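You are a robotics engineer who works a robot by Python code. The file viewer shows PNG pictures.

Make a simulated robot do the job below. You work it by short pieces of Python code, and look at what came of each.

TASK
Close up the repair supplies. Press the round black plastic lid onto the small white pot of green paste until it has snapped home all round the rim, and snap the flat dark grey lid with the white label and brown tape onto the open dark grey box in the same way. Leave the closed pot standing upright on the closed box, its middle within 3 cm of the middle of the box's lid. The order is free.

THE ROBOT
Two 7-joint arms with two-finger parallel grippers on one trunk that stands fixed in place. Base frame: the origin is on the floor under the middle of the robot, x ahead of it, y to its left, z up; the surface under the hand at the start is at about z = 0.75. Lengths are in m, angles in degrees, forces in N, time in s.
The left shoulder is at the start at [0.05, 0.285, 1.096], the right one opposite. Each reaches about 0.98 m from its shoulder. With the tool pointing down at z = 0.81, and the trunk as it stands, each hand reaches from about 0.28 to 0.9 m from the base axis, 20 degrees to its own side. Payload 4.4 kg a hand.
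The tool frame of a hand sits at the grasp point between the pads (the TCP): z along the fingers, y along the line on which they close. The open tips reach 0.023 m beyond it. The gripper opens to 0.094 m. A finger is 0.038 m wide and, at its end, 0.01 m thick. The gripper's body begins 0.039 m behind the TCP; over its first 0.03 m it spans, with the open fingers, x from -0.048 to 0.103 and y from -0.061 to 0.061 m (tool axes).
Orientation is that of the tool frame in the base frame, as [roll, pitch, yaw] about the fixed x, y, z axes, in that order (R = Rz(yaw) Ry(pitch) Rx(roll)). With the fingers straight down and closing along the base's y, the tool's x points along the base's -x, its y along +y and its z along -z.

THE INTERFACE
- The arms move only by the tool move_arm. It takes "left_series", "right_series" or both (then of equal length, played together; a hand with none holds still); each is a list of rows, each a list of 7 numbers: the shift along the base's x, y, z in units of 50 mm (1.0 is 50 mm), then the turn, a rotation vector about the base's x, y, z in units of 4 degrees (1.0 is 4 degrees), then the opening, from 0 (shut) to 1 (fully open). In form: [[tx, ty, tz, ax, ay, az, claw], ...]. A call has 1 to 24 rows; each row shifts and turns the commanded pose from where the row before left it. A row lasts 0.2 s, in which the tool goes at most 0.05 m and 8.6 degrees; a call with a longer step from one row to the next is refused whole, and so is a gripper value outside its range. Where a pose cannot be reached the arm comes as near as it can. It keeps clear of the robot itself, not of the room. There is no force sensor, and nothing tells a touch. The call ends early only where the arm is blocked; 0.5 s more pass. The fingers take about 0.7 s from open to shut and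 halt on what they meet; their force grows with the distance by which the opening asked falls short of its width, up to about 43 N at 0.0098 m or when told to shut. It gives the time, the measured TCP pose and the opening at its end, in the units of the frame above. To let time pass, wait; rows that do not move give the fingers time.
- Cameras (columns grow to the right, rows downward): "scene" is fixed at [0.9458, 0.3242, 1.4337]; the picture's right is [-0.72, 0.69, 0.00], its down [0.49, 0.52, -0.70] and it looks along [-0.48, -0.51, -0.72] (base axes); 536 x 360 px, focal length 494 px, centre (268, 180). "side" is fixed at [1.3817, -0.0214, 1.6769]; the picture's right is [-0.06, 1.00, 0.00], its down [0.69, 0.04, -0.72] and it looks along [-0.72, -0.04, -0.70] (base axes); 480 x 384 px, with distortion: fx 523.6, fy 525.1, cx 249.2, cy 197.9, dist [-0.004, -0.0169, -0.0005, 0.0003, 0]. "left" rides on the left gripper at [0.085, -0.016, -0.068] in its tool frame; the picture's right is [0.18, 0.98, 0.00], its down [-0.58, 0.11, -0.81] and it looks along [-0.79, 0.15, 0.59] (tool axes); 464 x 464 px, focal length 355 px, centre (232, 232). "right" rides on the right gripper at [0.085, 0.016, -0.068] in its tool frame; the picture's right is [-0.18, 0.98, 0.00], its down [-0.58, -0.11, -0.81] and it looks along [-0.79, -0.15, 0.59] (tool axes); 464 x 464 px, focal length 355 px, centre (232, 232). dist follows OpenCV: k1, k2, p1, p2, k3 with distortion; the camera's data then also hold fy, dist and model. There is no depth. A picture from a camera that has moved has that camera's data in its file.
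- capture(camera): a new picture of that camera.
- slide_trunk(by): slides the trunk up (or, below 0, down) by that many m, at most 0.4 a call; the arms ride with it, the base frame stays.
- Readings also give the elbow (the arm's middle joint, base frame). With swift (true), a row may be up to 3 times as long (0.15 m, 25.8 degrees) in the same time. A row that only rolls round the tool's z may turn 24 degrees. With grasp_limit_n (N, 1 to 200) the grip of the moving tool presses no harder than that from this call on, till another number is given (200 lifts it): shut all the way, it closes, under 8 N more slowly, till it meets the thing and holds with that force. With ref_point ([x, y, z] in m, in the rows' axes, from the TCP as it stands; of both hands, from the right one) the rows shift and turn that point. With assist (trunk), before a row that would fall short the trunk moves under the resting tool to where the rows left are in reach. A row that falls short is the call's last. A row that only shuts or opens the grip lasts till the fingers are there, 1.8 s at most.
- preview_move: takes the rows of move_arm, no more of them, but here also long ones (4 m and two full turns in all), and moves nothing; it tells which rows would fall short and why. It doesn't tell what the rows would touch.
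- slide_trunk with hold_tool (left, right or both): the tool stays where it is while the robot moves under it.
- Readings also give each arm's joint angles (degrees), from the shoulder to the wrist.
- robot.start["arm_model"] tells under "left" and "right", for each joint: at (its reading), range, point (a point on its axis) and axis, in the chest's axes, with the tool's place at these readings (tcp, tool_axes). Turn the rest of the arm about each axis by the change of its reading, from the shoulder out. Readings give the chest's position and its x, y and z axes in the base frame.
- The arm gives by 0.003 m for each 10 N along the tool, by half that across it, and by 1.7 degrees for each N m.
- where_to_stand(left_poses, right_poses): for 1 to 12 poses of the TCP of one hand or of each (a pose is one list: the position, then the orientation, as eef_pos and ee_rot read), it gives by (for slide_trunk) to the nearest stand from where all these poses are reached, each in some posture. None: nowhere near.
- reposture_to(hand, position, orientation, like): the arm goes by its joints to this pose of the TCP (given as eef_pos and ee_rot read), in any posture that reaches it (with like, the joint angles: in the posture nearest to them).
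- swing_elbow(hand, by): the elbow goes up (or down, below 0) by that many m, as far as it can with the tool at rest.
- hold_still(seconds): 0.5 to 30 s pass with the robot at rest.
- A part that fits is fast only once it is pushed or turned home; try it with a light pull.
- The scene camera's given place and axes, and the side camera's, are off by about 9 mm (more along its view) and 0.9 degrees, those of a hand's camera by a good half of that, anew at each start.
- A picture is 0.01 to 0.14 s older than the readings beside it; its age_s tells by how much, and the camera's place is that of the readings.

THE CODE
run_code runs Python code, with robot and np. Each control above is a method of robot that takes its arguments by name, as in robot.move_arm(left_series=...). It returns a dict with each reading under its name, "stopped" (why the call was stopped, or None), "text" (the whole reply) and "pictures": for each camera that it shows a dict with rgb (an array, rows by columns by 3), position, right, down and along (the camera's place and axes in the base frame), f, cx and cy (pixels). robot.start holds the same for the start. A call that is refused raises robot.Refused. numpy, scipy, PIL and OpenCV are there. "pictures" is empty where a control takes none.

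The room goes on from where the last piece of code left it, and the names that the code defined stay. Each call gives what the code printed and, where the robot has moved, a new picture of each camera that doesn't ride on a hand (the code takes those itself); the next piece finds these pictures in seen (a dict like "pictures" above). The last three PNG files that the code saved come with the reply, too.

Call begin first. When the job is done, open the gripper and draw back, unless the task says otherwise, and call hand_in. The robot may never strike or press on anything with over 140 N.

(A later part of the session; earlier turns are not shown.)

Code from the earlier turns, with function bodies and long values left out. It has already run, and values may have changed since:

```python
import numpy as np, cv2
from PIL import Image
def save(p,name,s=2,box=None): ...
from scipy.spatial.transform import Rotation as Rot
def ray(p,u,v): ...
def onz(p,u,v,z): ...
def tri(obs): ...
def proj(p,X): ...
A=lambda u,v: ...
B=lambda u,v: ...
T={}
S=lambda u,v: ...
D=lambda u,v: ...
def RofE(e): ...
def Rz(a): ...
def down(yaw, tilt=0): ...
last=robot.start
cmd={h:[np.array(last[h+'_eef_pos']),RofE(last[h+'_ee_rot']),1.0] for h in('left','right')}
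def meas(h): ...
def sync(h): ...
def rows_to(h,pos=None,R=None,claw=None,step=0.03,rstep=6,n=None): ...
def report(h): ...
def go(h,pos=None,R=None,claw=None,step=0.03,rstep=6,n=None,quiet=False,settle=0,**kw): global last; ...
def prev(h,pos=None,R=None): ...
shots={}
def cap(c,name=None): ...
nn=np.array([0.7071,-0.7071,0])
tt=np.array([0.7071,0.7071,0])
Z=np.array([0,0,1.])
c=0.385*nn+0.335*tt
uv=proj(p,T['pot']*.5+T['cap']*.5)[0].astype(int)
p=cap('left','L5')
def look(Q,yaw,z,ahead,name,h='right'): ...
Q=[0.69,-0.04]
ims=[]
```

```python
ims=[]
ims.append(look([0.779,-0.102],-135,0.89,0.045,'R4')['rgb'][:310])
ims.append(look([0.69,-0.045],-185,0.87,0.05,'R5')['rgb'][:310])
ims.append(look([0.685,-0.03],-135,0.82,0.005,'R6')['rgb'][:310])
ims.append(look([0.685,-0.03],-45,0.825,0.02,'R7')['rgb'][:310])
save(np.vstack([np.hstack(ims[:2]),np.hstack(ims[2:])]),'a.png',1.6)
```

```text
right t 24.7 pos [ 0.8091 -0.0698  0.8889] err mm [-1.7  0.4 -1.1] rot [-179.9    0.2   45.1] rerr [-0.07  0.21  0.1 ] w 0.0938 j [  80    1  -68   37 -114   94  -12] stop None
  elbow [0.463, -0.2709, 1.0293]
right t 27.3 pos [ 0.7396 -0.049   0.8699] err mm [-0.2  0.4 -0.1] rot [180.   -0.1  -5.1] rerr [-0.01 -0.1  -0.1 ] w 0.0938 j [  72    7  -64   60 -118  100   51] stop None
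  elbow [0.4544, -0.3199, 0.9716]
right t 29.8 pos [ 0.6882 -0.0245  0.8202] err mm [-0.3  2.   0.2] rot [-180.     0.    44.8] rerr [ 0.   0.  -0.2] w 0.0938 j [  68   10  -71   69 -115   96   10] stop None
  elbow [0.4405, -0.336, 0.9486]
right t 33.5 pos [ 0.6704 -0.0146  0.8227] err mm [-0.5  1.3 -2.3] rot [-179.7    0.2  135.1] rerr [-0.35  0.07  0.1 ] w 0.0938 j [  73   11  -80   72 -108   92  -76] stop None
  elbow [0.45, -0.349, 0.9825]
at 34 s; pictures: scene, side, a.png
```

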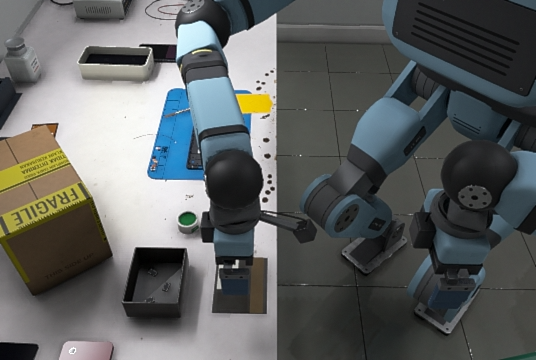

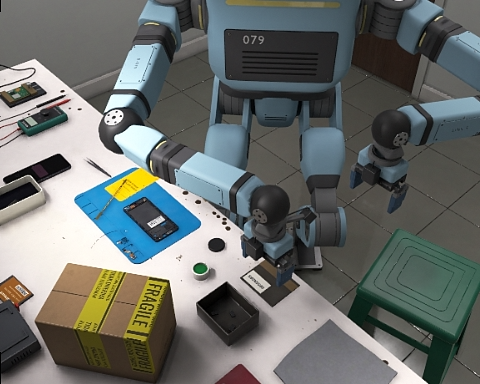

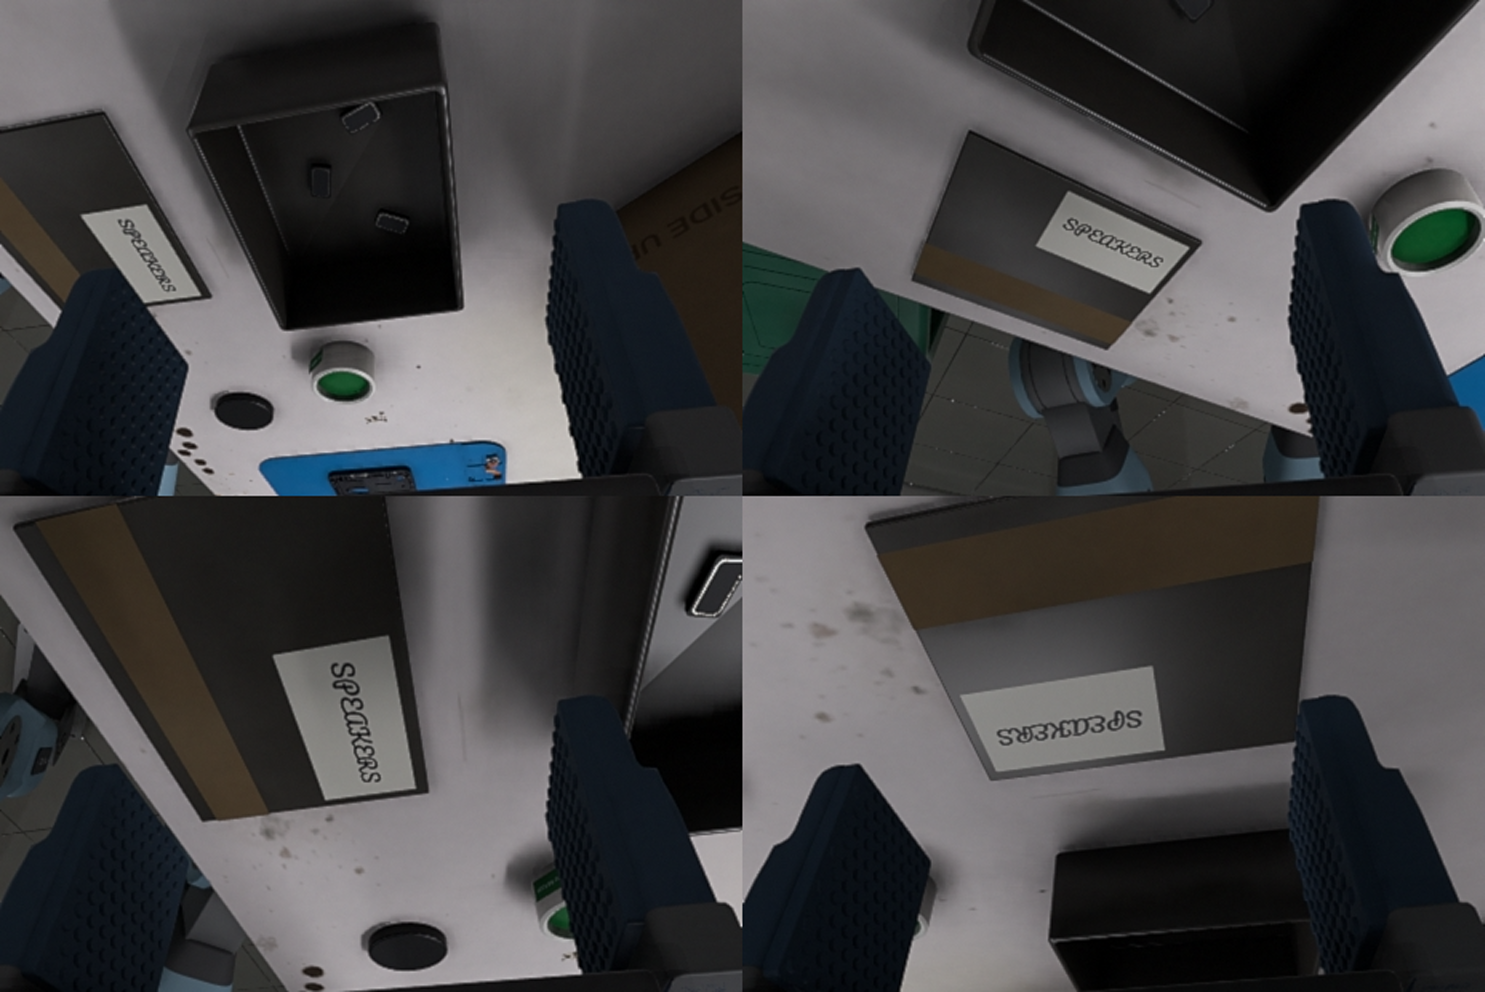

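```python
from scipy.ndimage import map_coordinates, gaussian_filter
from scipy.optimize import least_squares
def gray(p): return p['rgb'].astype(float).mean(2)
def edgepts(g,a,b,w=2.5,f0=.1,f1=.9,sign=0,N=None):
    a=np.array(a,float);b=np.array(b,float);L=np.linalg.norm(b-a);t=(b-a)/L;n=np.array([-t[1],t[0]])
    s=np.arange(-w,w+.01,.1);out=[]
    for f in np.linspace(f0,f1,N or max(6,int(L/2))):
        c=a+(b-a)*f;q=c[None]+s[:,None]*n
        pr=np.mean([map_coordinates(g,[q[:,1]+k*t[1],q[:,0]+k*t[0]],order=3,mode='nearest',prefilter=False) for k in(-.7,0,.7)],0)
        d=np.gradient(pr);d=np.abs(d) if sign==0 else d*sign
        i=np.argmax(d)
        if 0<i<len(s)-1: out.append(c+s[i]*n)
    return np.array(out)
def fitline(q):
    for _ in range(3):
        m=q.mean(0);u,s,vt=np.linalg.svd(q-m);n=vt[1];r=(q-m)@n
        q=q[np.abs(r)<max(2*r.std(),.15)]
    return np.r_[n,-n@m]
def quad(g,c,w=2.5):
    for _ in range(2):
        ls=[fitline(edgepts(g,c[i],c[(i+1)%4],w)) for i in range(4)]
        c=[np.cross(ls[i-1],ls[i]) for i in range(4)];c=[x[:2]/x[2] for x in c];w=1.8
    return np.array(c)
init={'R0':[(330,175),(397,130),(470,230),(413,262)],'R1':[(1046,254),(1027,195),(1166,174),(1174,236)],'R2':[(348,783),(290,756),(358,666),(419,704)],'R3':[(1147,789),(1083,795),(1053,700),(1128,691)],
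'R4':[(200,296),(143,304),(81,214),(146,205)],'R5':[(1194,244),(1149,294),(1036,246),(1068,191)],'R6':[(415,788),(326,800),(273,655),(389,635)],'R7':[(996,772),(961,695),(1153,666),(1165,750)]}
def m2p(c): 
    c=(np.array(c,float)+.5)/1.6-.5;return np.c_[c[:,0]%464,c[:,1]%310]
lab={k:quad(gray(shots[k]),m2p(v)) for k,v in init.items()}
for k in lab: print(k,np.round(np.abs(lab[k]-m2p(init[k])).max(),2))
def fix(p,x,dp=None):
    Rc=np.c_[p['right'],p['down'],p['along']];q=dict(p)
    q['position']=np.array(p['position'])+Rc@x[:3]
    Rn=Rc@Rot.from_rotvec(x[3:6]).as_matrix()
    if dp is not None:
        q['position']=q['position']+dp[:3];Rn=Rot.from_rotvec(dp[3:]).as_matrix()@Rn
    q['right'],q['down'],q['along']=Rn.T;return q
def rect(cx,cy,z,a,L,W):
    t=np.array([np.cos(a),np.sin(a),0]);n=np.array([np.sin(a),-np.cos(a),0]);c=np.array([cx,cy,z])
    return np.array([c-t*L/2+n*W/2,c-t*L/2-n*W/2,c+t*L/2-n*W/2,c+t*L/2+n*W/2])
def res(v): return np.concatenate([(proj(fix(shots[k],v[:6]),rect(*v[6:12]))-lab[k]).ravel() for k in lab]+[v[:3]/0.004*.5,v[3:6]/0.008*.5])
v0=np.r_[np.zeros(6),.68,-.05,.752,np.radians(45.5),.057,.031]
print('no fix',np.std(least_squares(lambda w:res(np.r_[np.zeros(6),w]),v0[6:]).fun))
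s=least_squares(res,v0,x_scale=.001);print(s.x,np.degrees(s.x[3:6]),np.degrees(s.x[9]),np.std(s.fun))
print(np.round(s.fun[:64].reshape(8,8),1))
```

```text
R0 3.17
R1 0.72
R2 1.64
R3 0.97
R4 0.91
R5 2.69
R6 0.79
R7 1.03
no fix 5.585596518720449
[ 0.0084 -0.0056 -0.0136 -0.0057 -0.0083  0.0006  0.6736 -0.0362  0.754   0.7751  0.0593  0.0327] [-0.3238 -0.4777  0.0328] 44.412336209103735 1.0680463944540988
[[ 0.2  1.4  0.3  1.6  0.5  1.5  0.5  1.2]
 [-0.4  0.1 -0.7 -0.   0.5  0.   0.5  0.1]
 [ 0.9 -0.1  1.  -0.1  1.2 -0.1  1.5 -0.1]
 [ 0.1 -1.   0.3 -1.1  0.  -1.   0.  -1.1]
 [ 0.   0.5  0.4  0.4 -0.2  0.7 -0.2  0.7]
 [-1.5 -0.2 -1.3 -0.6 -1.8 -0.4 -2.  -0.2]
 [ 1.2  0.9  1.5  0.8  1.6  1.8  1.5  2. ]
 [-1.5 -2.  -1.8 -2.  -1.4 -2.  -1.3 -1.9]]
at 34 s; pictures: none, as the robot has not moved
```

```python
spec={'R0':([0.69,-0.04],20,.88,.07),'R1':([0.69,-0.04],-45,.88,.07),'R2':([0.69,-0.04],-90,.88,.07),'R3':([0.69,-0.04],-135,.88,.07),'R4':([0.779,-0.102],-135,0.89,0.045),'R5':([0.69,-0.045],-185,0.87,0.05),'R6':([0.685,-0.03],-135,0.82,0.005),'R7':([0.685,-0.03],-45,0.825,0.02)}
for k,(Q,yaw,z,a) in spec.items():
    shots[k]['cmd']=(np.array([Q[0],Q[1],z])-Rz(yaw).apply([1,0,0])*a,down(yaw))
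    p=shots[k];t,R=p['tcp'];print(k,R.inv().apply(p['position']-t),R.inv().apply(p['along']),R.inv().apply(p['right']))
_cap=cap
def cap(c,name=None):
    p=_cap(c,name)
    if c in cmd: p['cmd']=(cmd[c][0].copy(),cmd[c][1]);p['w']=last[c+'_grip_width']
    return p
mp=np.mean([shots[k]['tcp'][1].inv().apply(shots[k]['position']-shots[k]['tcp'][0]) for k in spec],0)
mR=Rot.concatenate([shots[k]['tcp'][1].inv()*Rot.from_matrix(np.c_[shots[k]['right'],shots[k]['down'],shots[k]['along']]) for k in spec]).mean()
def fromtcp(p,pose):
    q=dict(p);q['position']=pose[0]+pose[1].apply(mp);q['right'],q['down'],q['along']=(pose[1]*mR).as_matrix().T;return q
for key in('tcp','cmd'):
    sh={k:fromtcp(shots[k],shots[k][key]) for k in spec}
    f=lambda v: np.concatenate([(proj(fix(sh[k],v[:6]),rect(*v[6:12]))-lab[k]).ravel() for k in lab]+[v[:3]/0.006*.5,v[3:6]/0.008*.5])
    s=least_squares(f,v0,x_scale=.001);print(key,s.x,np.degrees(s.x[3:6]),np.degrees(s.x[9]),np.std(s.fun))
ims=[]
go('right',[0.665,-0.01,0.87],down(-45,-25),settle=3);ims.append(cap('right','R8')['rgb'][:310])
go('right',[0.61,0.045,0.84],down(-45,20),settle=3);ims.append(cap('right','R9')['rgb'][:310])
go('right',[0.68,-0.03,0.87],down(-135,-15),settle=3);ims.append(cap('right','R10')['rgb'][:310])
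go('right',[0.73,0.02,0.84],down(-135,10),settle=3);ims.append(cap('right','R11')['rgb'][:310])
save(np.vstack([np.hstack(ims[:2]),np.hstack(ims[2:])]),'a.png',1.6)
```

```text
R0 [ 0.0861  0.0144 -0.0686] [-0.7916 -0.1466  0.5932] [-0.1838  0.983  -0.0024]
R1 [ 0.0852  0.0176 -0.0683] [-0.7922 -0.1492  0.5916] [-0.1841  0.9829  0.0013]
R2 [ 0.0843  0.0163 -0.0698] [-0.7925 -0.1489  0.5914] [-0.1839  0.983   0.0012]
R3 [ 0.0848  0.0168 -0.07  ] [-0.7905 -0.1498  0.5937] [-0.1855  0.9826  0.0007]
R4 [ 0.0844  0.0172 -0.0701] [-0.7911 -0.1485  0.5933] [-0.1845  0.9828  0.    ]
R5 [ 0.0853  0.0168 -0.0705] [-0.7927 -0.1478  0.5914] [-0.1835  0.983  -0.0004]
R6 [ 0.0847  0.016  -0.0697] [-0.7916 -0.1498  0.5924] [-0.1852  0.9827  0.001 ]
R7 [ 0.0842  0.0151 -0.0721] [-0.793  -0.1464  0.5914] [-0.1823  0.9833 -0.0009]
tcp [ 0.0058 -0.0138 -0.0055  0.0109  0.0041 -0.0086  0.6734 -0.0357  0.7388  0.7911  0.0592  0.0328] [ 0.6254  0.2374 -0.4912] 45.328260905393186 0.9344325537773167
cmd [ 0.0059 -0.0075 -0.0102 -0.0059  0.0017 -0.0095  0.6741 -0.0368  0.7527  0.789   0.0586  0.0322] [-0.3394  0.0948 -0.5427] 45.20622228631937 0.9388883925283791
right t 35.2 pos [ 0.6635 -0.0099  0.8705] err mm [-1.5  0.1  0.5] rot [-179.7  -25.4  135.2] rerr [0.09 0.47 0.33] w 0.0938 j [ 70  11 -67  67 -90  96 -82] stop None
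right t 37.5 pos [0.6086 0.0477 0.84  ] err mm [-1.4  2.7  0. ] rot [-179.9   19.9  135.2] rerr [0.   0.14 0.17] w 0.0938 j [  78    5  -89   82 -119   99  -59] stop None
right t 41.4 pos [ 0.678  -0.0292  0.8694] err mm [-2.   0.8 -0.6] rot [-179.8  -15.    44.9] rerr [ 0.14  0.14 -0.05] w 0.0938 j [  66   15  -63   82 -120   90   12] stop None
right t 43.1 pos [0.7299 0.021  0.8396] err mm [-0.1  1.  -0.4] rot [-179.7   10.1   45. ] rerr [ 0.14  0.28 -0.05] w 0.0938 j [  75   -5  -70   43 -115  102    0] stop None
at 43 s; pictures: scene, side, a.png
```

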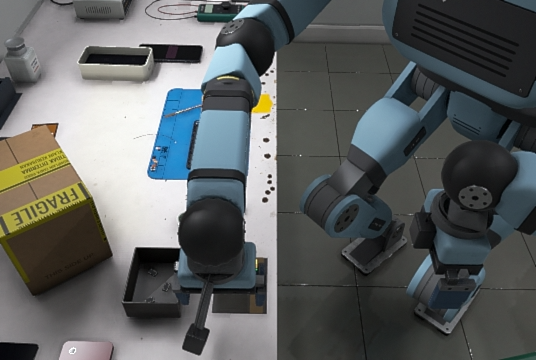

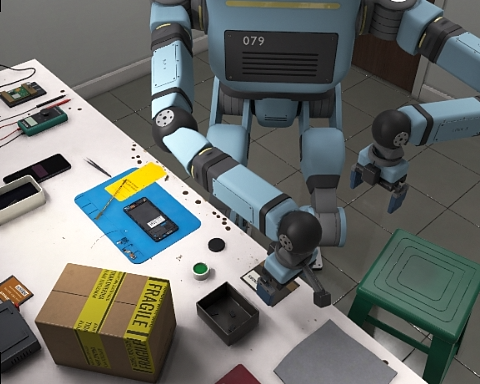

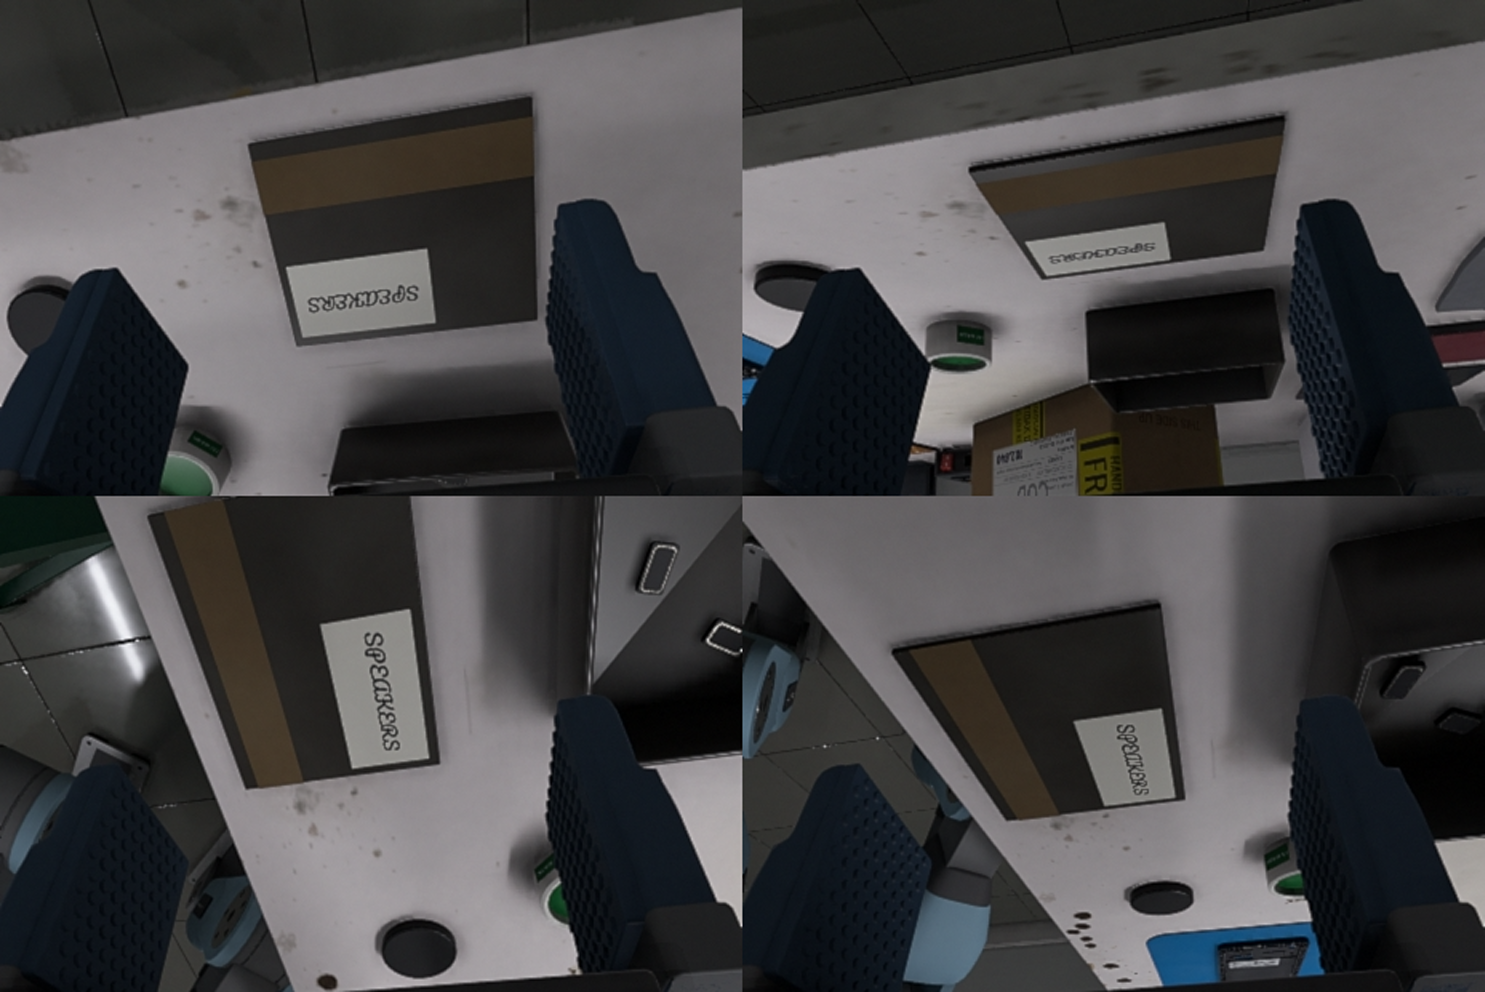

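```python
init2={'R8':[(302,338),(286,267),(427,249),(435,323)],'R9':[(1046,276),(1025,241),(1165,222),(1170,261)],'R10':[(429,758),(352,768),(321,624),(410,609)],'R11':[(1176,797),(1104,806),(1074,719),(1162,708)]}
for k,v in init2.items(): lab[k]=quad(gray(shots[k]),m2p(v))
keys=list(lab)
# rough camera fix, then pick blob features on the table
f=lambda v: np.concatenate([(proj(fix(shots[k],v[:6]),rect(*v[6:12]))-lab[k]).ravel() for k in lab]+[v[:3]/0.006*.5,v[3:6]/0.008*.5])
s=least_squares(f,v0,x_scale=.001);print(s.x,np.degrees(s.x[3:6]),np.degrees(s.x[9]),np.std(s.fun));xr=s.x[:6];zl=s.x[8]
def ortho(p,c,z,half=(0.1,0.1),res=0.0004,ax=(tt,nn)):
    # top view: columns along ax[0], rows along ax[1]
    a=np.arange(-half[0],half[0],res);b=np.arange(-half[1],half[1],res)
    X=np.array([c[0],c[1],z])+a[None,:,None]*ax[0]+b[:,None,None]*ax[1]
    uv=proj(p,X.reshape(-1,3)).reshape(len(b),len(a),2).astype(np.float32)
    return cv2.remap(p['rgb'],uv[...,0],uv[...,1],cv2.INTER_CUBIC)
c=0.53*nn+0.41*tt
ims=[ortho(fix(shots[k],xr),c,zl-.002,(0.16,0.11),0.0007) for k in keys]
save(np.vstack([np.hstack(ims[i:i+3]) for i in range(0,12,3)]),'a.png',1)
```

```text
[ 0.008  -0.0059 -0.0119 -0.001  -0.004  -0.0111  0.6734 -0.0367  0.7528  0.7878  0.059   0.0326] [-0.0594 -0.2308 -0.6385] 45.13680694806994 1.164009435741761
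at 43 s; pictures: a.png
```

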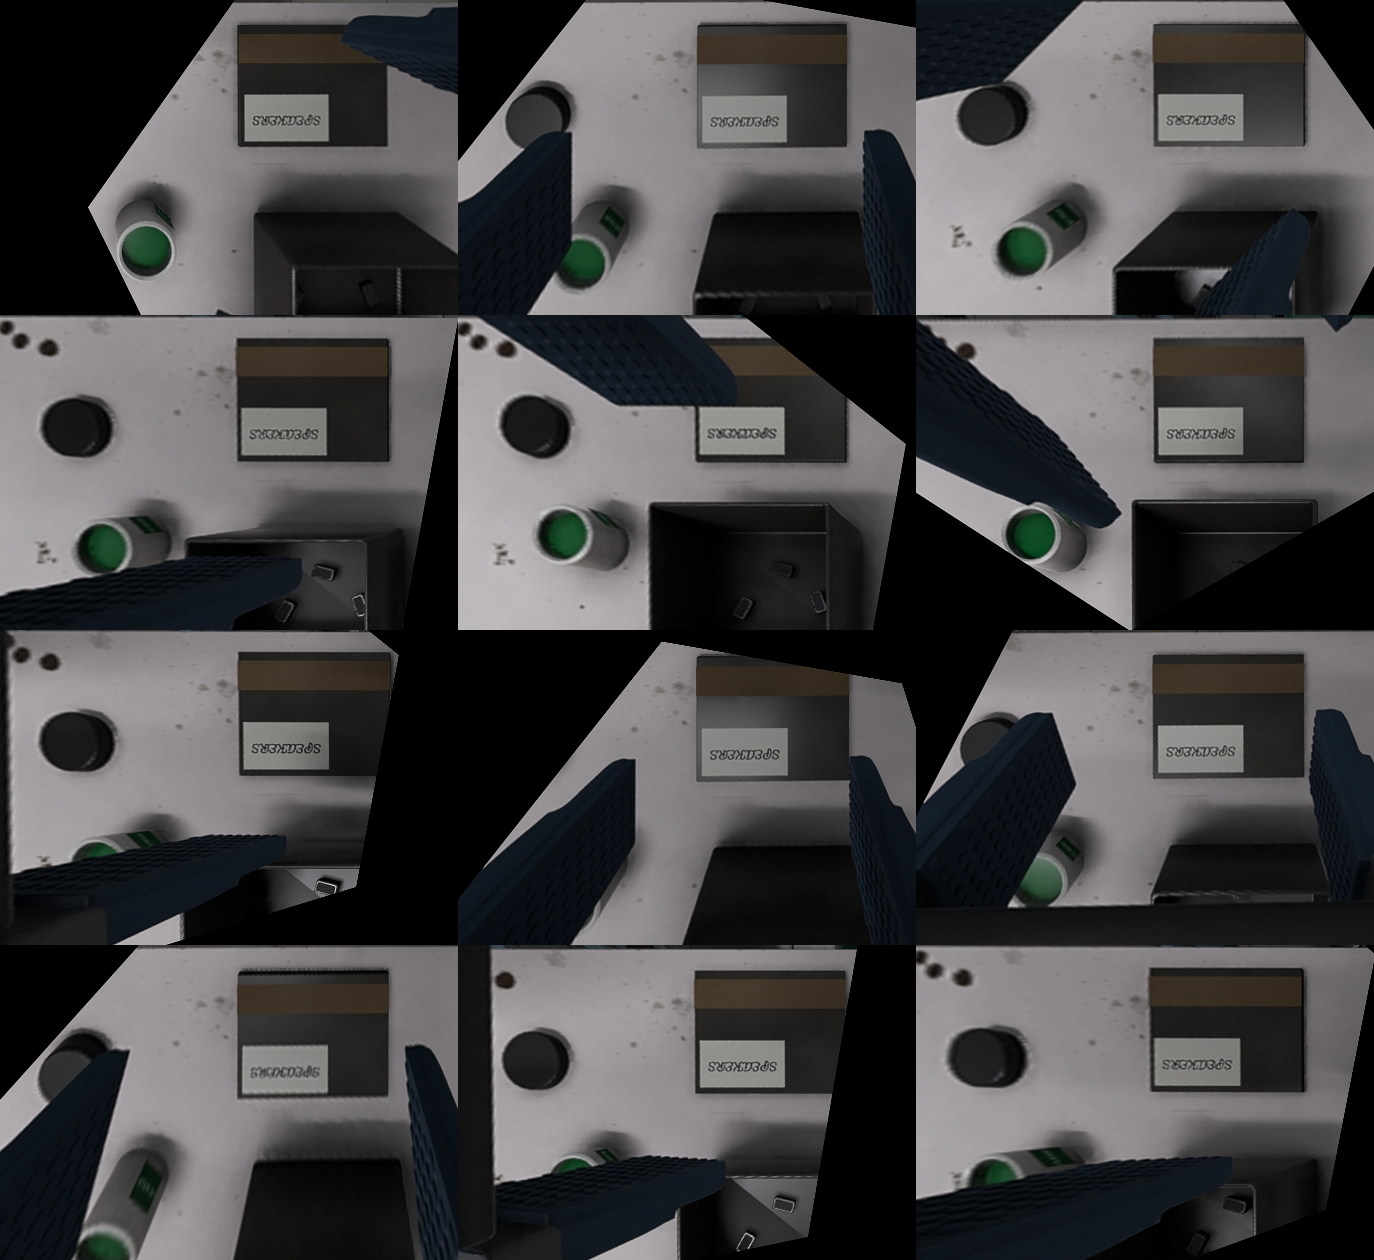

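```python
from scipy.spatial import ConvexHull
maskR=np.zeros((464,464),np.uint8)
for poly in ([(0,400),(30,350),(55,335),(75,280),(95,268),(120,267),(190,365),(165,495),(0,495)],[(555,205),(600,197),(625,220),(640,268),(660,272),(715,405),(742,410),(742,495),(590,495),(545,330)]):
    cv2.fillPoly(maskR,[(np.array(poly)/1.6).round().astype(np.int32)],1)
maskR[297:]=1;maskR=cv2.dilate(maskR,np.ones((11,11),np.uint8));maskR[:4]=1;maskR[:,:4]=1;maskR[:,-4:]=1
def cuboid(cx,cy,a,L,W,z0,z1,r=0):
    if r==0: return np.vstack([rect(cx,cy,z0,a,L,W),rect(cx,cy,z1,a,L,W)])
    c=cuboid(cx,cy,a,L-2*r,W-2*r,z0,z1);an=a+np.linspace(0,2*np.pi,16,endpoint=False)
    return (c[:,None]+r*np.c_[np.cos(an),np.sin(an),0*an][None]).reshape(-1,3)
def cyl(cx,cy,r,z0,z1,N=64):
    a=np.linspace(0,2*np.pi,N,endpoint=False)
    return np.vstack([np.c_[cx+r*np.cos(a),cy+r*np.sin(a),0*a+z] for z in(z0,z1)])
def hull(p,X):
    uv=proj(p,X);h=ConvexHull(uv);return uv[h.vertices],h.equations
def sdist(p,X,q):
    E=hull(p,X)[1];return (q@E[:,:2].T+E[:,2]).max(1)
def outline_pts(p,X,w=3,sign=1,mask=None,thr=6,sp=3,g=None):
    g=gray(p) if g is None else g;V,E=hull(p,X);V=np.vstack([V,V[:1]]);d=np.r_[0,np.cumsum(np.linalg.norm(np.diff(V,axis=0),axis=1))]
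    ss=np.arange(0,d[-1],sp);C=np.c_[np.interp(ss,d,V[:,0]),np.interp(ss,d,V[:,1])]
    ok=(C[:,0]>4)&(C[:,1]>4)&(C[:,0]<g.shape[1]-5)&(C[:,1]<g.shape[0]-5);C=C[ok]
    if mask is not None: C=C[mask[C[:,1].round().astype(int),C[:,0].round().astype(int)]==0]
    if len(C)==0: return C
    N=E[(C@E[:,:2].T+E[:,2]).argmax(1),:2];s=np.arange(-w,w+.01,.1);Tn=np.c_[-N[:,1],N[:,0]]
    pr=0
    for k in(-.8,0,.8):
        q=C[:,None]+s[None,:,None]*N[:,None]+k*Tn[:,None]
        pr=pr+map_coordinates(g,[q[...,1],q[...,0]],order=3,mode='nearest',prefilter=False)/3
    dd=np.gradient(pr,axis=1)*10;dd=np.abs(dd) if sign==0 else dd*sign
    i=dd.argmax(1);ok=(i>0)&(i<len(s)-1)&(dd.max(1)>thr)
    return (C+s[i][:,None]*N)[ok]
def draw(p,Xs,s=3,box=None,pts=None,gam=1):
    im=(255*(p['rgb']/255.)**gam).astype(np.uint8);box=box or (0,0,im.shape[1],min(im.shape[0],310 if im.shape[0]==464 else 999))
    im=cv2.resize(np.ascontiguousarray(im[box[1]:box[3],box[0]:box[2]]),None,fx=s,fy=s,interpolation=cv2.INTER_CUBIC)
    tr=lambda uv:(((uv-np.array(box[:2])+.5)*s-.5)*16).round().astype(np.int32)
    for X in Xs: cv2.polylines(im,[tr(hull(p,X)[0])],True,(255,40,40),1,cv2.LINE_AA,4)
    if pts is not None:
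        for q in tr(pts): cv2.circle(im,tuple(map(int,q)),20,(0,255,0),-1,cv2.LINE_AA,4)
    return im
def nt(n,t): return (n*nn+t*tt)[:2]
G=dict(zt=.7506,lx=nt(.4788,.4690)[0],ly=nt(.4788,.4690)[1],la=np.radians(45.1),lL=.1045,lW=.0855,lh=.0022,
 bx=.7685,by=-.0905,ba=np.radians(45.1),bL=.101,bW=.083,bh=.041,cx=.5765,cy=-.1335,cr=.0215,ch=.0065,ax=.6734,ay=-.0367,aL=.059,aW=.0326)
def models(G): return dict(lid=cuboid(G['lx'],G['ly'],G['la'],G['lL'],G['lW'],G['zt'],G['zt']+G['lh']),box=cuboid(G['bx'],G['by'],G['ba'],G['bL'],G['bW'],G['zt'],G['zt']+G['bh'],.0015),cap=cyl(G['cx'],G['cy'],G['cr'],G['zt'],G['zt']+G['ch']))
ims=[draw(fix(shots[k],xr),models(G).values(),1.6) for k in('R0','R1','R4','R9')]
save(np.vstack([np.hstack(ims[:2]),np.hstack(ims[2:])]),'a.png',1)
```

```text
at 43 s; pictures: a.png
```

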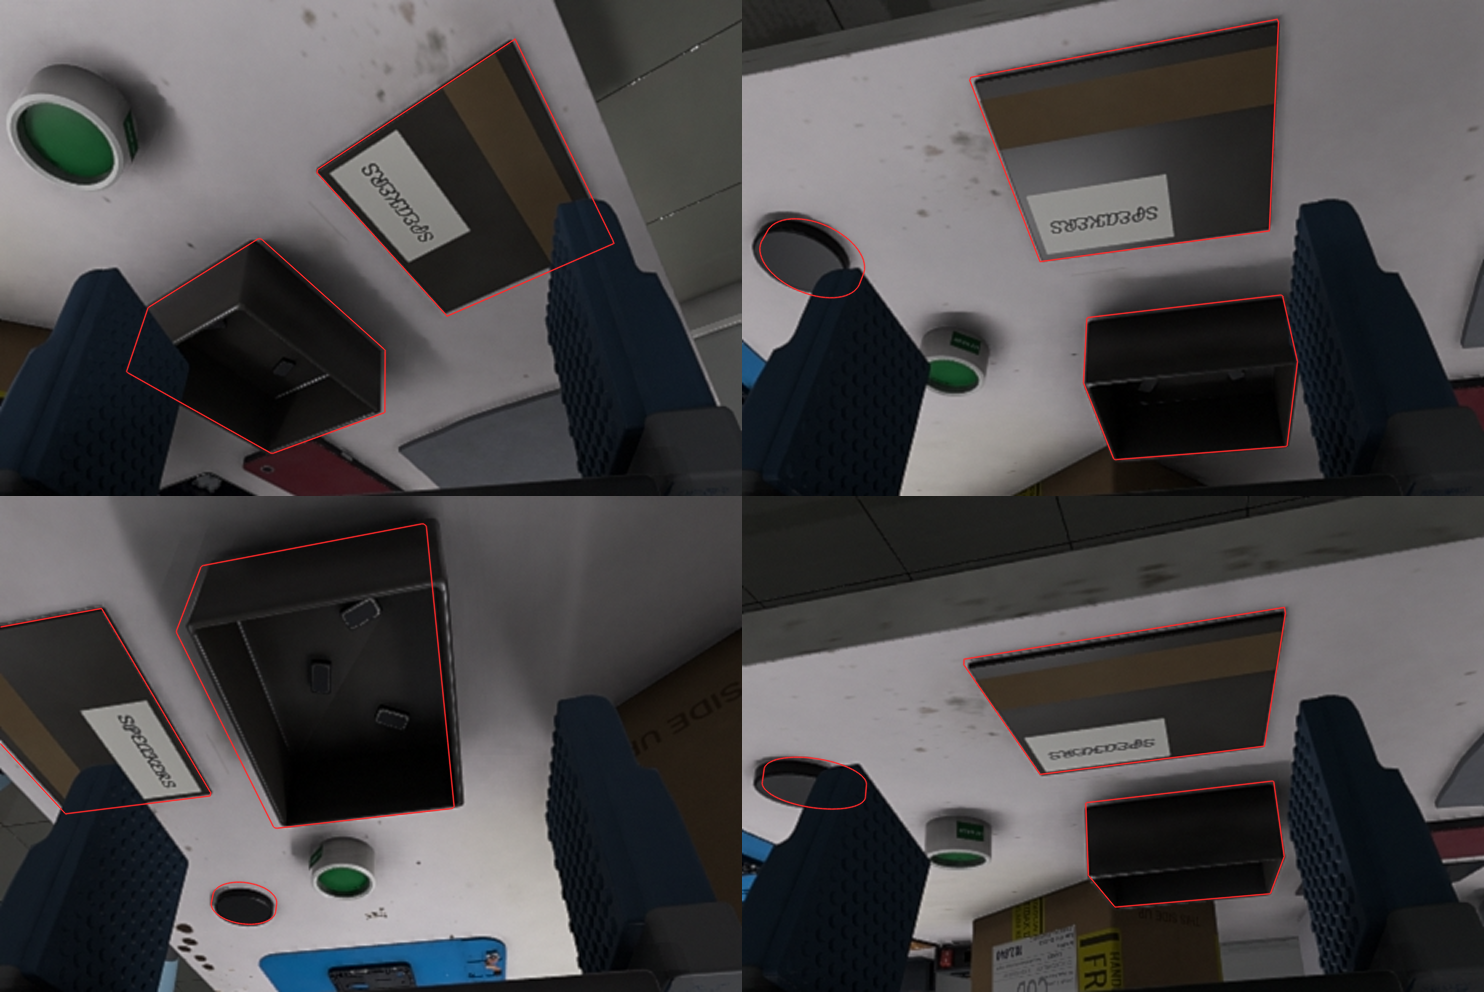

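```python
import time
G['bx']+=.002;G['by']-=.002;G['cx']-=.003;G['cy']-=.001;G['cr']=.0205
gk=list(G);dev={k:np.zeros(6) for k in keys}
def unpack(v):
    return v[:6],dict(zip(gk,v[6:6+len(gk)])),dict(zip(keys,v[6+len(gk):].reshape(-1,6)))
v=np.r_[xr,[G[k] for k in gk],np.zeros(6*len(keys))]
t0=time.time()
for it,w in enumerate((6,3,2)):
    x,G,dev=unpack(v);M=models(G)
    obs={k:{m:outline_pts(fix(shots[k],x,dev[k]),M[m],w,1,maskR,5,4,g=255*(gray(shots[k])/255)**1.0) for m in M} for k in keys}
    def viewres(k,x,G,M,d):
        p=fix(shots[k],x,d);r=[(proj(p,rect(G['ax'],G['ay'],G['zt']+G['lh']+.0001,G['la'],G['aL'],G['aW']))-lab[k]).ravel()*2]
        for m in M:
            if len(obs[k][m]): r.append(sdist(p,M[m],obs[k][m])*.7)
        r.append(d[:3]/.001);r.append(d[3:]/.0025)
        return np.concatenate(r)
    def F(v):
        x,G,dev=unpack(v);M=models(G)
        return np.concatenate([viewres(k,x,G,M,dev[k]) for k in keys]+[x[:3]/.008,x[3:]/.01])
    def J(v):
        x,G,dev=unpack(v);M=models(G);r0=F(v);Jm=np.zeros((len(r0),len(v)));ng=6+len(gk);e=1e-6
        for i in range(ng):
            u=v.copy();u[i]+=e;Jm[:,i]=(F(u)-r0)/e
        o=0
        for j,k in enumerate(keys):
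            b=viewres(k,x,G,M,dev[k])
            for i in range(6):
                d=dev[k].copy();d[i]+=e;Jm[o:o+len(b),ng+6*j+i]=(viewres(k,x,G,M,d)-b)/e
            o+=len(b)
        return Jm
    s=least_squares(F,v,J,x_scale=.001,loss='soft_l1',f_scale=.5,max_nfev=12);v=s.x
    print(it,np.median(np.abs(s.fun)),len(s.fun),time.time()-t0)
xr,G,dev=unpack(v);print(xr,np.degrees(xr[3:]));print({k:round(float(a),4) for k,a in G.items()},np.degrees([G['la'],G['ba']]))
for k in keys:
    p=shots[k];pc=fromtcp(p,p['cmd']);pt=fromtcp(p,p['tcp'])
    print(k,'dev',np.round(dev[k][:3]*1e3,1),np.round(np.degrees(dev[k][3:]),2),'cmd-cam',np.round((pc['position']-p['position'])*1e3,1),'tcp-cam',np.round((pt['position']-p['position'])*1e3,1))
ims=[draw(fix(shots[k],xr,dev[k]),models(G).values(),1.6,gam=.7) for k in('R0','R5','R4','R10')]
save(np.vstack([np.hstack(ims[:2]),np.hstack(ims[2:])]),'a.png',1)
```

```text
0 0.10932417373586789 2646 3.2393054962158203
1 0.09384035967557705 2636 5.6901023387908936
2 0.08960645402037953 2625 8.643490076065063
[ 0.0071 -0.0049 -0.0108 -0.0003 -0.0019 -0.005 ] [-0.0199 -0.1077 -0.2871]
{'zt': 0.752, 'lx': 0.6715, 'ly': -0.0077, 'la': 0.7836, 'lL': 0.1036, 'lW': 0.0846, 'lh': 0.0021, 'bx': 0.7705, 'by': -0.093, 'ba': 0.7842, 'bL': 0.102, 'bW': 0.0834, 'bh': 0.0403, 'cx': 0.5723, 'cy': -0.1346, 'cr': 0.0196, 'ch': 0.006, 'ax': 0.6735, 'ay': -0.0368, 'aL': 0.0583, 'aW': 0.0323} [44.8956 44.9307]
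R0 dev [ 0.  -0.1  1.1] [ 0.07 -0.05 -0.04] cmd-cam [ 0.2 -0.8  0.9] tcp-cam [0.5 2.2 1.3]
R1 dev [-0.2  0.1  0.4] [-0.07 -0.04 -0.05] cmd-cam [ 1.4 -1.4  1.5] tcp-cam [-0.7 -1.2  1.6]
R2 dev [ 0.  -0.3  0.3] [-0.06 -0.12  0.04] cmd-cam [ 1.7 -0.7 -0.4] tcp-cam [-0.   0.5  0.1]
R3 dev [-0.1 -0.1 -0. ] [ 0.04 -0.01  0.1 ] cmd-cam [ 0.2 -0.5 -1. ] tcp-cam [-0.3  0.5 -0.1]
R4 dev [-0.3  0.5  0.2] [ 0.06  0.1  -0.01] cmd-cam [1.2 0.4 1.2] tcp-cam [-0.3  1.  -0.2]
R5 dev [ 0.1 -0.1 -0.5] [ 0.15  0.06 -0.06] cmd-cam [ 0.   0.3 -0.6] tcp-cam [-0.3  0.5 -0.6]
R6 dev [ 0.1 -1.4  0.4] [ 0.03 -0.01  0.09] cmd-cam [ 0.5 -1.8 -0. ] tcp-cam [ 0.3 -0.1  0.2]
R7 dev [-0.9 -0.4 -1.1] [ 0.05 -0.01 -0.05] cmd-cam [ 0.9 -0.3  0.5] tcp-cam [ 0.4  1.3 -2.2]
R8 dev [ 0.7  0.4 -1.2] [ 0.05 -0.02 -0.12] cmd-cam [ 2.1  0.7 -0.8] tcp-cam [ 1.2  0.5 -0.1]
R9 dev [0.1 0.3 0.2] [0.05 0.03 0.  ] cmd-cam [1.1 0.2 0.3] tcp-cam [-0.4  2.7  0.5]
R10 dev [ 0.2  1.5 -0.1] [0.08 0.01 0.06] cmd-cam [0.7 0.7 0.4] tcp-cam [-1.1  1.2 -0.3]
R11 dev [ 0.1 -0.1 -0.3] [ 0.03 -0.05  0.03] cmd-cam [ 0.6 -0.2  0.1] tcp-cam [ 0.8  0.6 -0.6]
at 43 s; pictures: a.png
```

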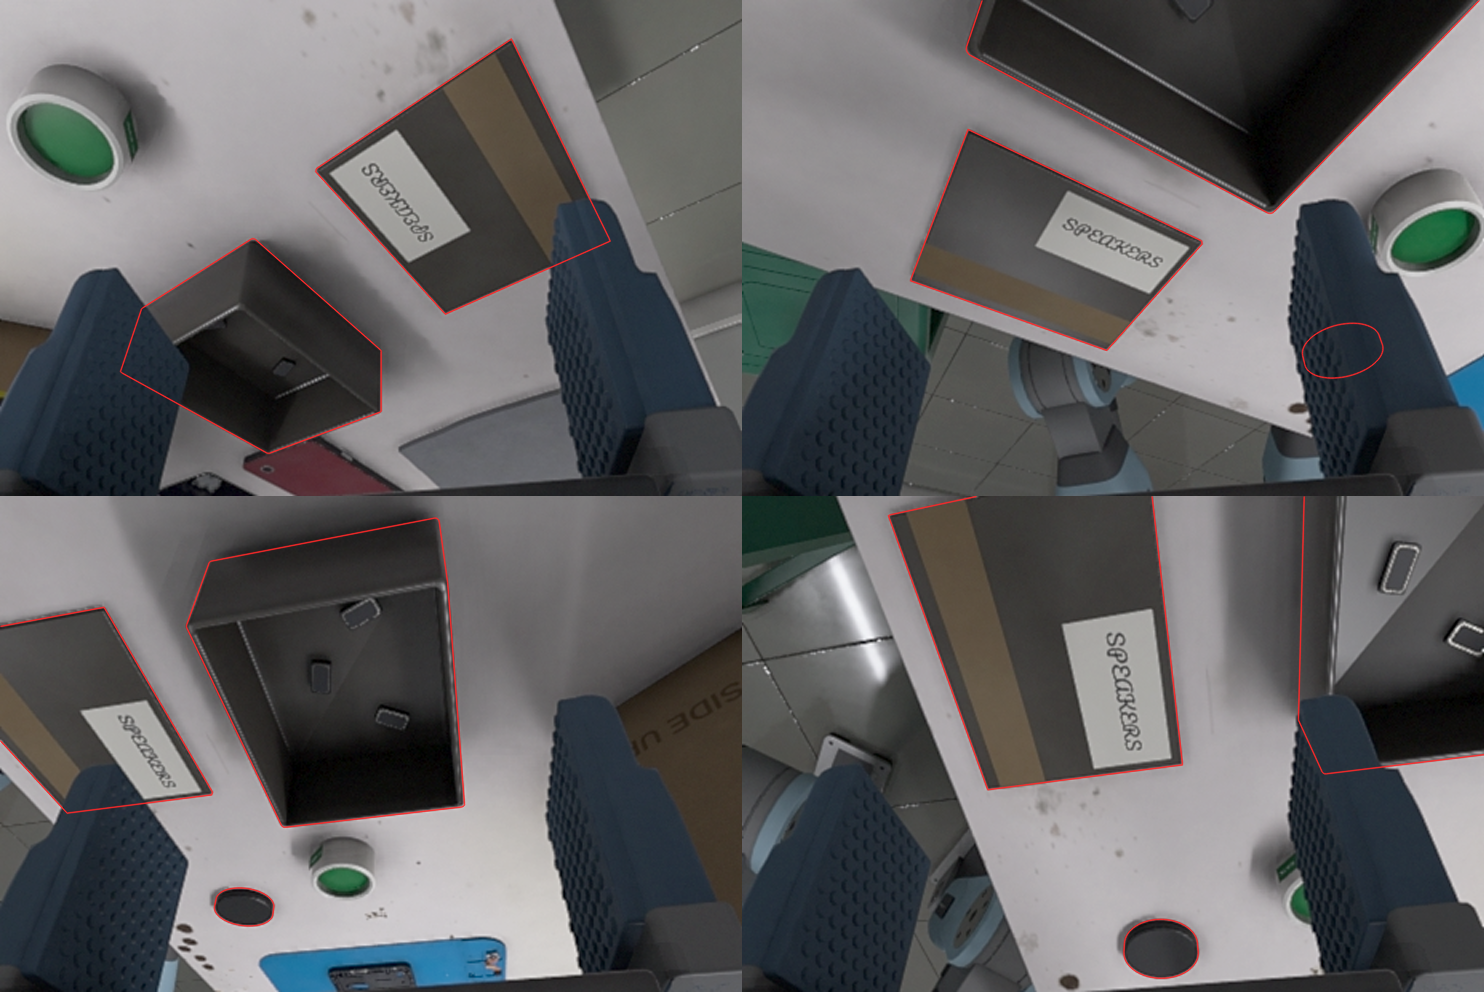

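```python
G0=dict(G)
cp=mp+mR.apply(xr[:3]);cR=mR*Rot.from_rotvec(xr[3:]);print('true mount',cp)
def camat(p,pos,R):
    q=dict(p);q['position']=pos+R.apply(cp);q['right'],q['down'],q['along']=(R*cR).as_matrix().T;return q
def tcpof(q):
    R=Rot.from_matrix(np.c_[q['right'],q['down'],q['along']])*cR.inv();return q['position']-R.apply(cp),R
Rl=down(-135.1)
LC=np.array([G['lx'],G['ly'],0]);BC=np.array([G['bx'],G['by'],0])
go('right',LC+Z*0.83,Rl)
go('right',LC+Z*0.790,Rl,step=0.012,settle=3)
pr=cap('right','H1')
go('left',0.32*nn+0.47*tt+Z*0.85,down(-45,15))
go('left',0.32*nn+0.47*tt+Z*0.745,down(-45,27),settle=3)
pl=cap('left')
Image.fromarray(draw(fix(pr,xr),models(G).values(),3,gam=.7)).save('a.png')
save(pl['rgb'][::-1,::-1],'b.png',4,(100,140,400,320))
```

```text
true mount [ 0.095   0.0254 -0.0723]
right t 44.2 pos [ 0.6711 -0.0078  0.8303] err mm [-0.4 -0.1  0.3] rot [179.9   0.1  44.9] rerr [-0.14  0.    0.  ] w 0.0938 j [  68    9  -69   72 -117   99   12] stop None
right t 45.7 pos [ 0.6715 -0.0077  0.7898] err mm [ 0.  -0.  -0.2] rot [-180.     0.2   45. ] rerr [-0.14  0.14  0.1 ] w 0.0938 j [  65    8  -70   70 -119   96   10] stop None
left t 47.2 pos [0.5589 0.107  0.8521] err mm [0.3 0.9 2.1] rot [-180.    14.9  135. ] rerr [ 0.07  0.07 -0.  ] w 0.0941 j [ 70  35 -79 109  68 -81  27] stop None
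left t 48.7 pos [0.5596 0.1054 0.747 ] err mm [ 1.  -0.7  2. ] rot [-179.9   26.9  135. ] rerr [ 0.01  0.13 -0.05] w 0.0941 j [ 60  37 -82 108  52 -62  28] stop None
at 49 s; pictures: scene, side, a.png, b.png
```

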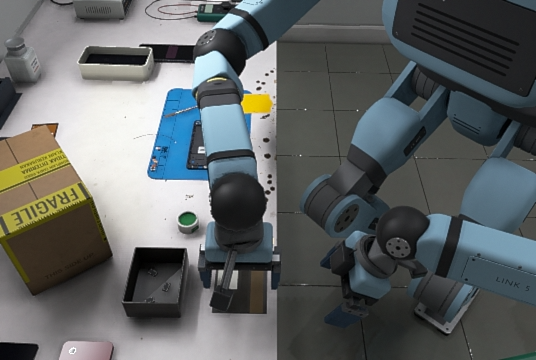

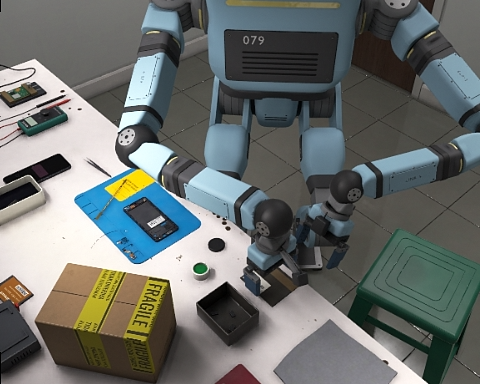

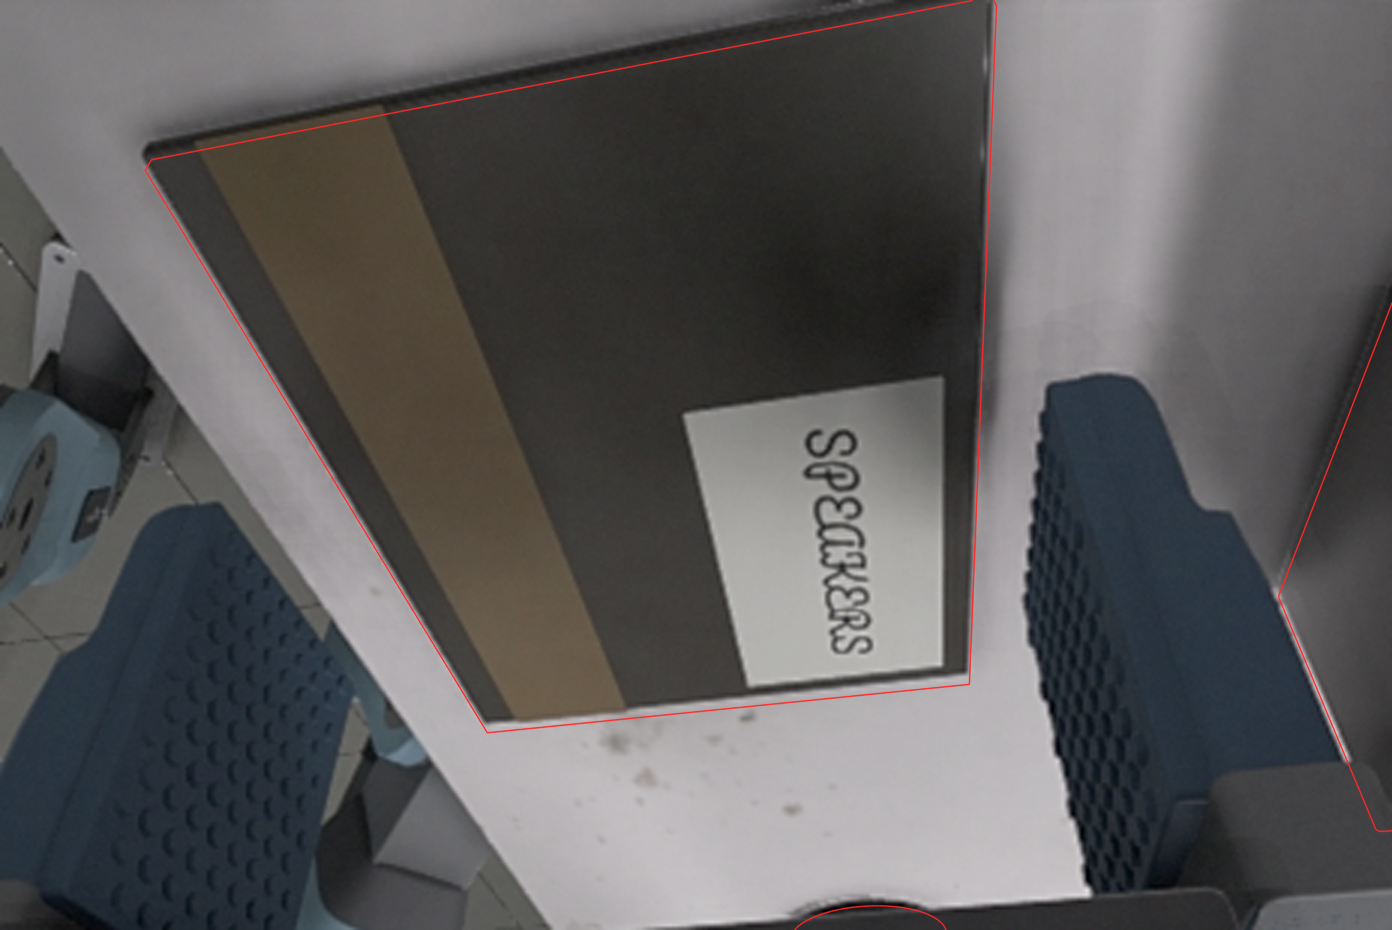

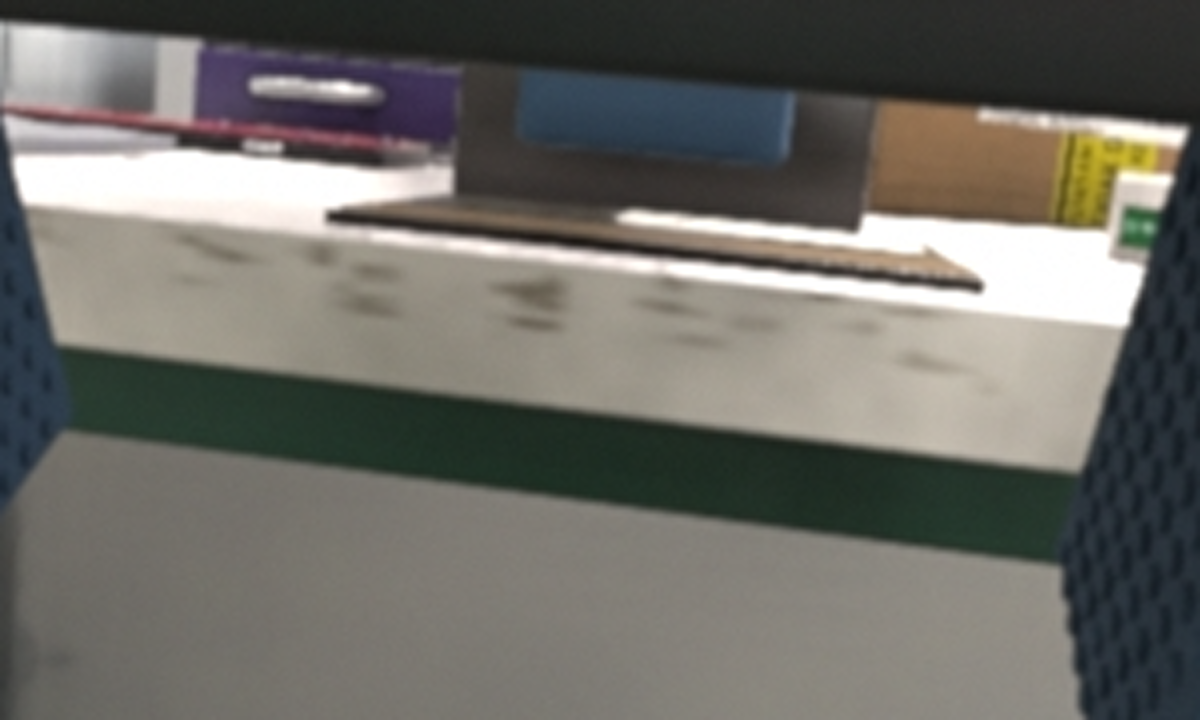

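```python
def labX(G): return rect(G['ax'],G['ay'],G['zt']+G['lh']+.0001,G['la'],G['aL'],G['aW'])
def locate(p,Xs,labs=(),mask=maskR,ws=(7,3,2),sig=(.002,.003),init=None):
    pos,R=init or p['cmd'];d=np.zeros(6);g=gray(p)
    cam=lambda d:camat(p,pos+d[:3],Rot.from_rotvec(d[3:])*R)
    for w in ws:
        ob=[outline_pts(cam(d),X,w,1,mask,4,3,g) for X in Xs]+[outline_pts(cam(d),X,w,-1,mask,8,3,g) for X in labs]
        def F(d):
            q=cam(d);return np.concatenate([sdist(q,X,o)*.7 for X,o in zip(list(Xs)+list(labs),ob) if len(o)]+[d[:3]/sig[0],d[3:]/sig[1]])
        s=least_squares(F,d,x_scale=.001,loss='soft_l1',f_scale=.5);d=s.x
    return cam(d),pos+d[:3],d,np.median(np.abs(s.fun))
def loc0(name=None):
    p=cap('right',name);M=models(G);q,pos,d,e=locate(p,[M['lid']],[labX(G)])
    print('  seen tcp n,t,z rel lid/table mm',np.round([(pos-LC)@nn*1e3,(pos-LC)@tt*1e3,(pos[2]-G['zt'])*1e3],2),'dev',np.round(d[:3]*1e3,2),np.round(np.degrees(d[3:]),2),'res',round(e,2))
    return q,pos,d
q,pos,d=loc0()
for z in (0.782,0.779,0.777):
    go('right',LC+Z*z,step=.004,settle=3);q,pos,d=loc0()
Image.fromarray(draw(q,[models(G)['lid'],labX(G)],3,gam=.7)).save('a.png')
pl=cap('left');save(pl['rgb'][::-1,::-1],'b.png',6,(170,150,370,250))
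```

```text
seen tcp n,t,z rel lid/table mm [-1.24  0.12 37.69] dev [-0.79  0.96 -0.32] [-0.06  0.1   0.18] res 0.07
right t 49.8 pos [ 0.6717 -0.0062  0.7807] err mm [ 0.2  1.5 -1.3] rot [-180.     0.2   44.9] rerr [-0.14  0.14 -0.  ] w 0.0938 j [  64    8  -70   69 -119   95   10] stop None
  seen tcp n,t,z rel lid/table mm [-0.66  0.13 29.99] dev [-0.38  0.55 -0.02] [-0.05  0.1   0.16] res 0.07
right t 50.7 pos [ 0.6713 -0.0059  0.7779] err mm [-0.2  1.8 -1.1] rot [-180.     0.2   44.9] rerr [-0.14  0.14 -0.  ] w 0.0938 j [  64    8  -70   69 -119   95   10] stop None
  seen tcp n,t,z rel lid/table mm [-0.67  0.13 26.99] dev [-0.38  0.56 -0.01] [-0.04  0.09  0.15] res 0.07
right t 51.6 pos [ 0.6704 -0.006   0.7761] err mm [-1.1  1.7 -0.9] rot [-180.     0.2   44.9] rerr [-0.14  0.14 -0.  ] w 0.0938 j [  64    8  -70   69 -120   94   10] stop None
  seen tcp n,t,z rel lid/table mm [-0.75  0.12 24.96] dev [-0.44  0.62 -0.04] [-0.05  0.1   0.15] res 0.08
at 52 s; pictures: scene, side, a.png, b.png
```

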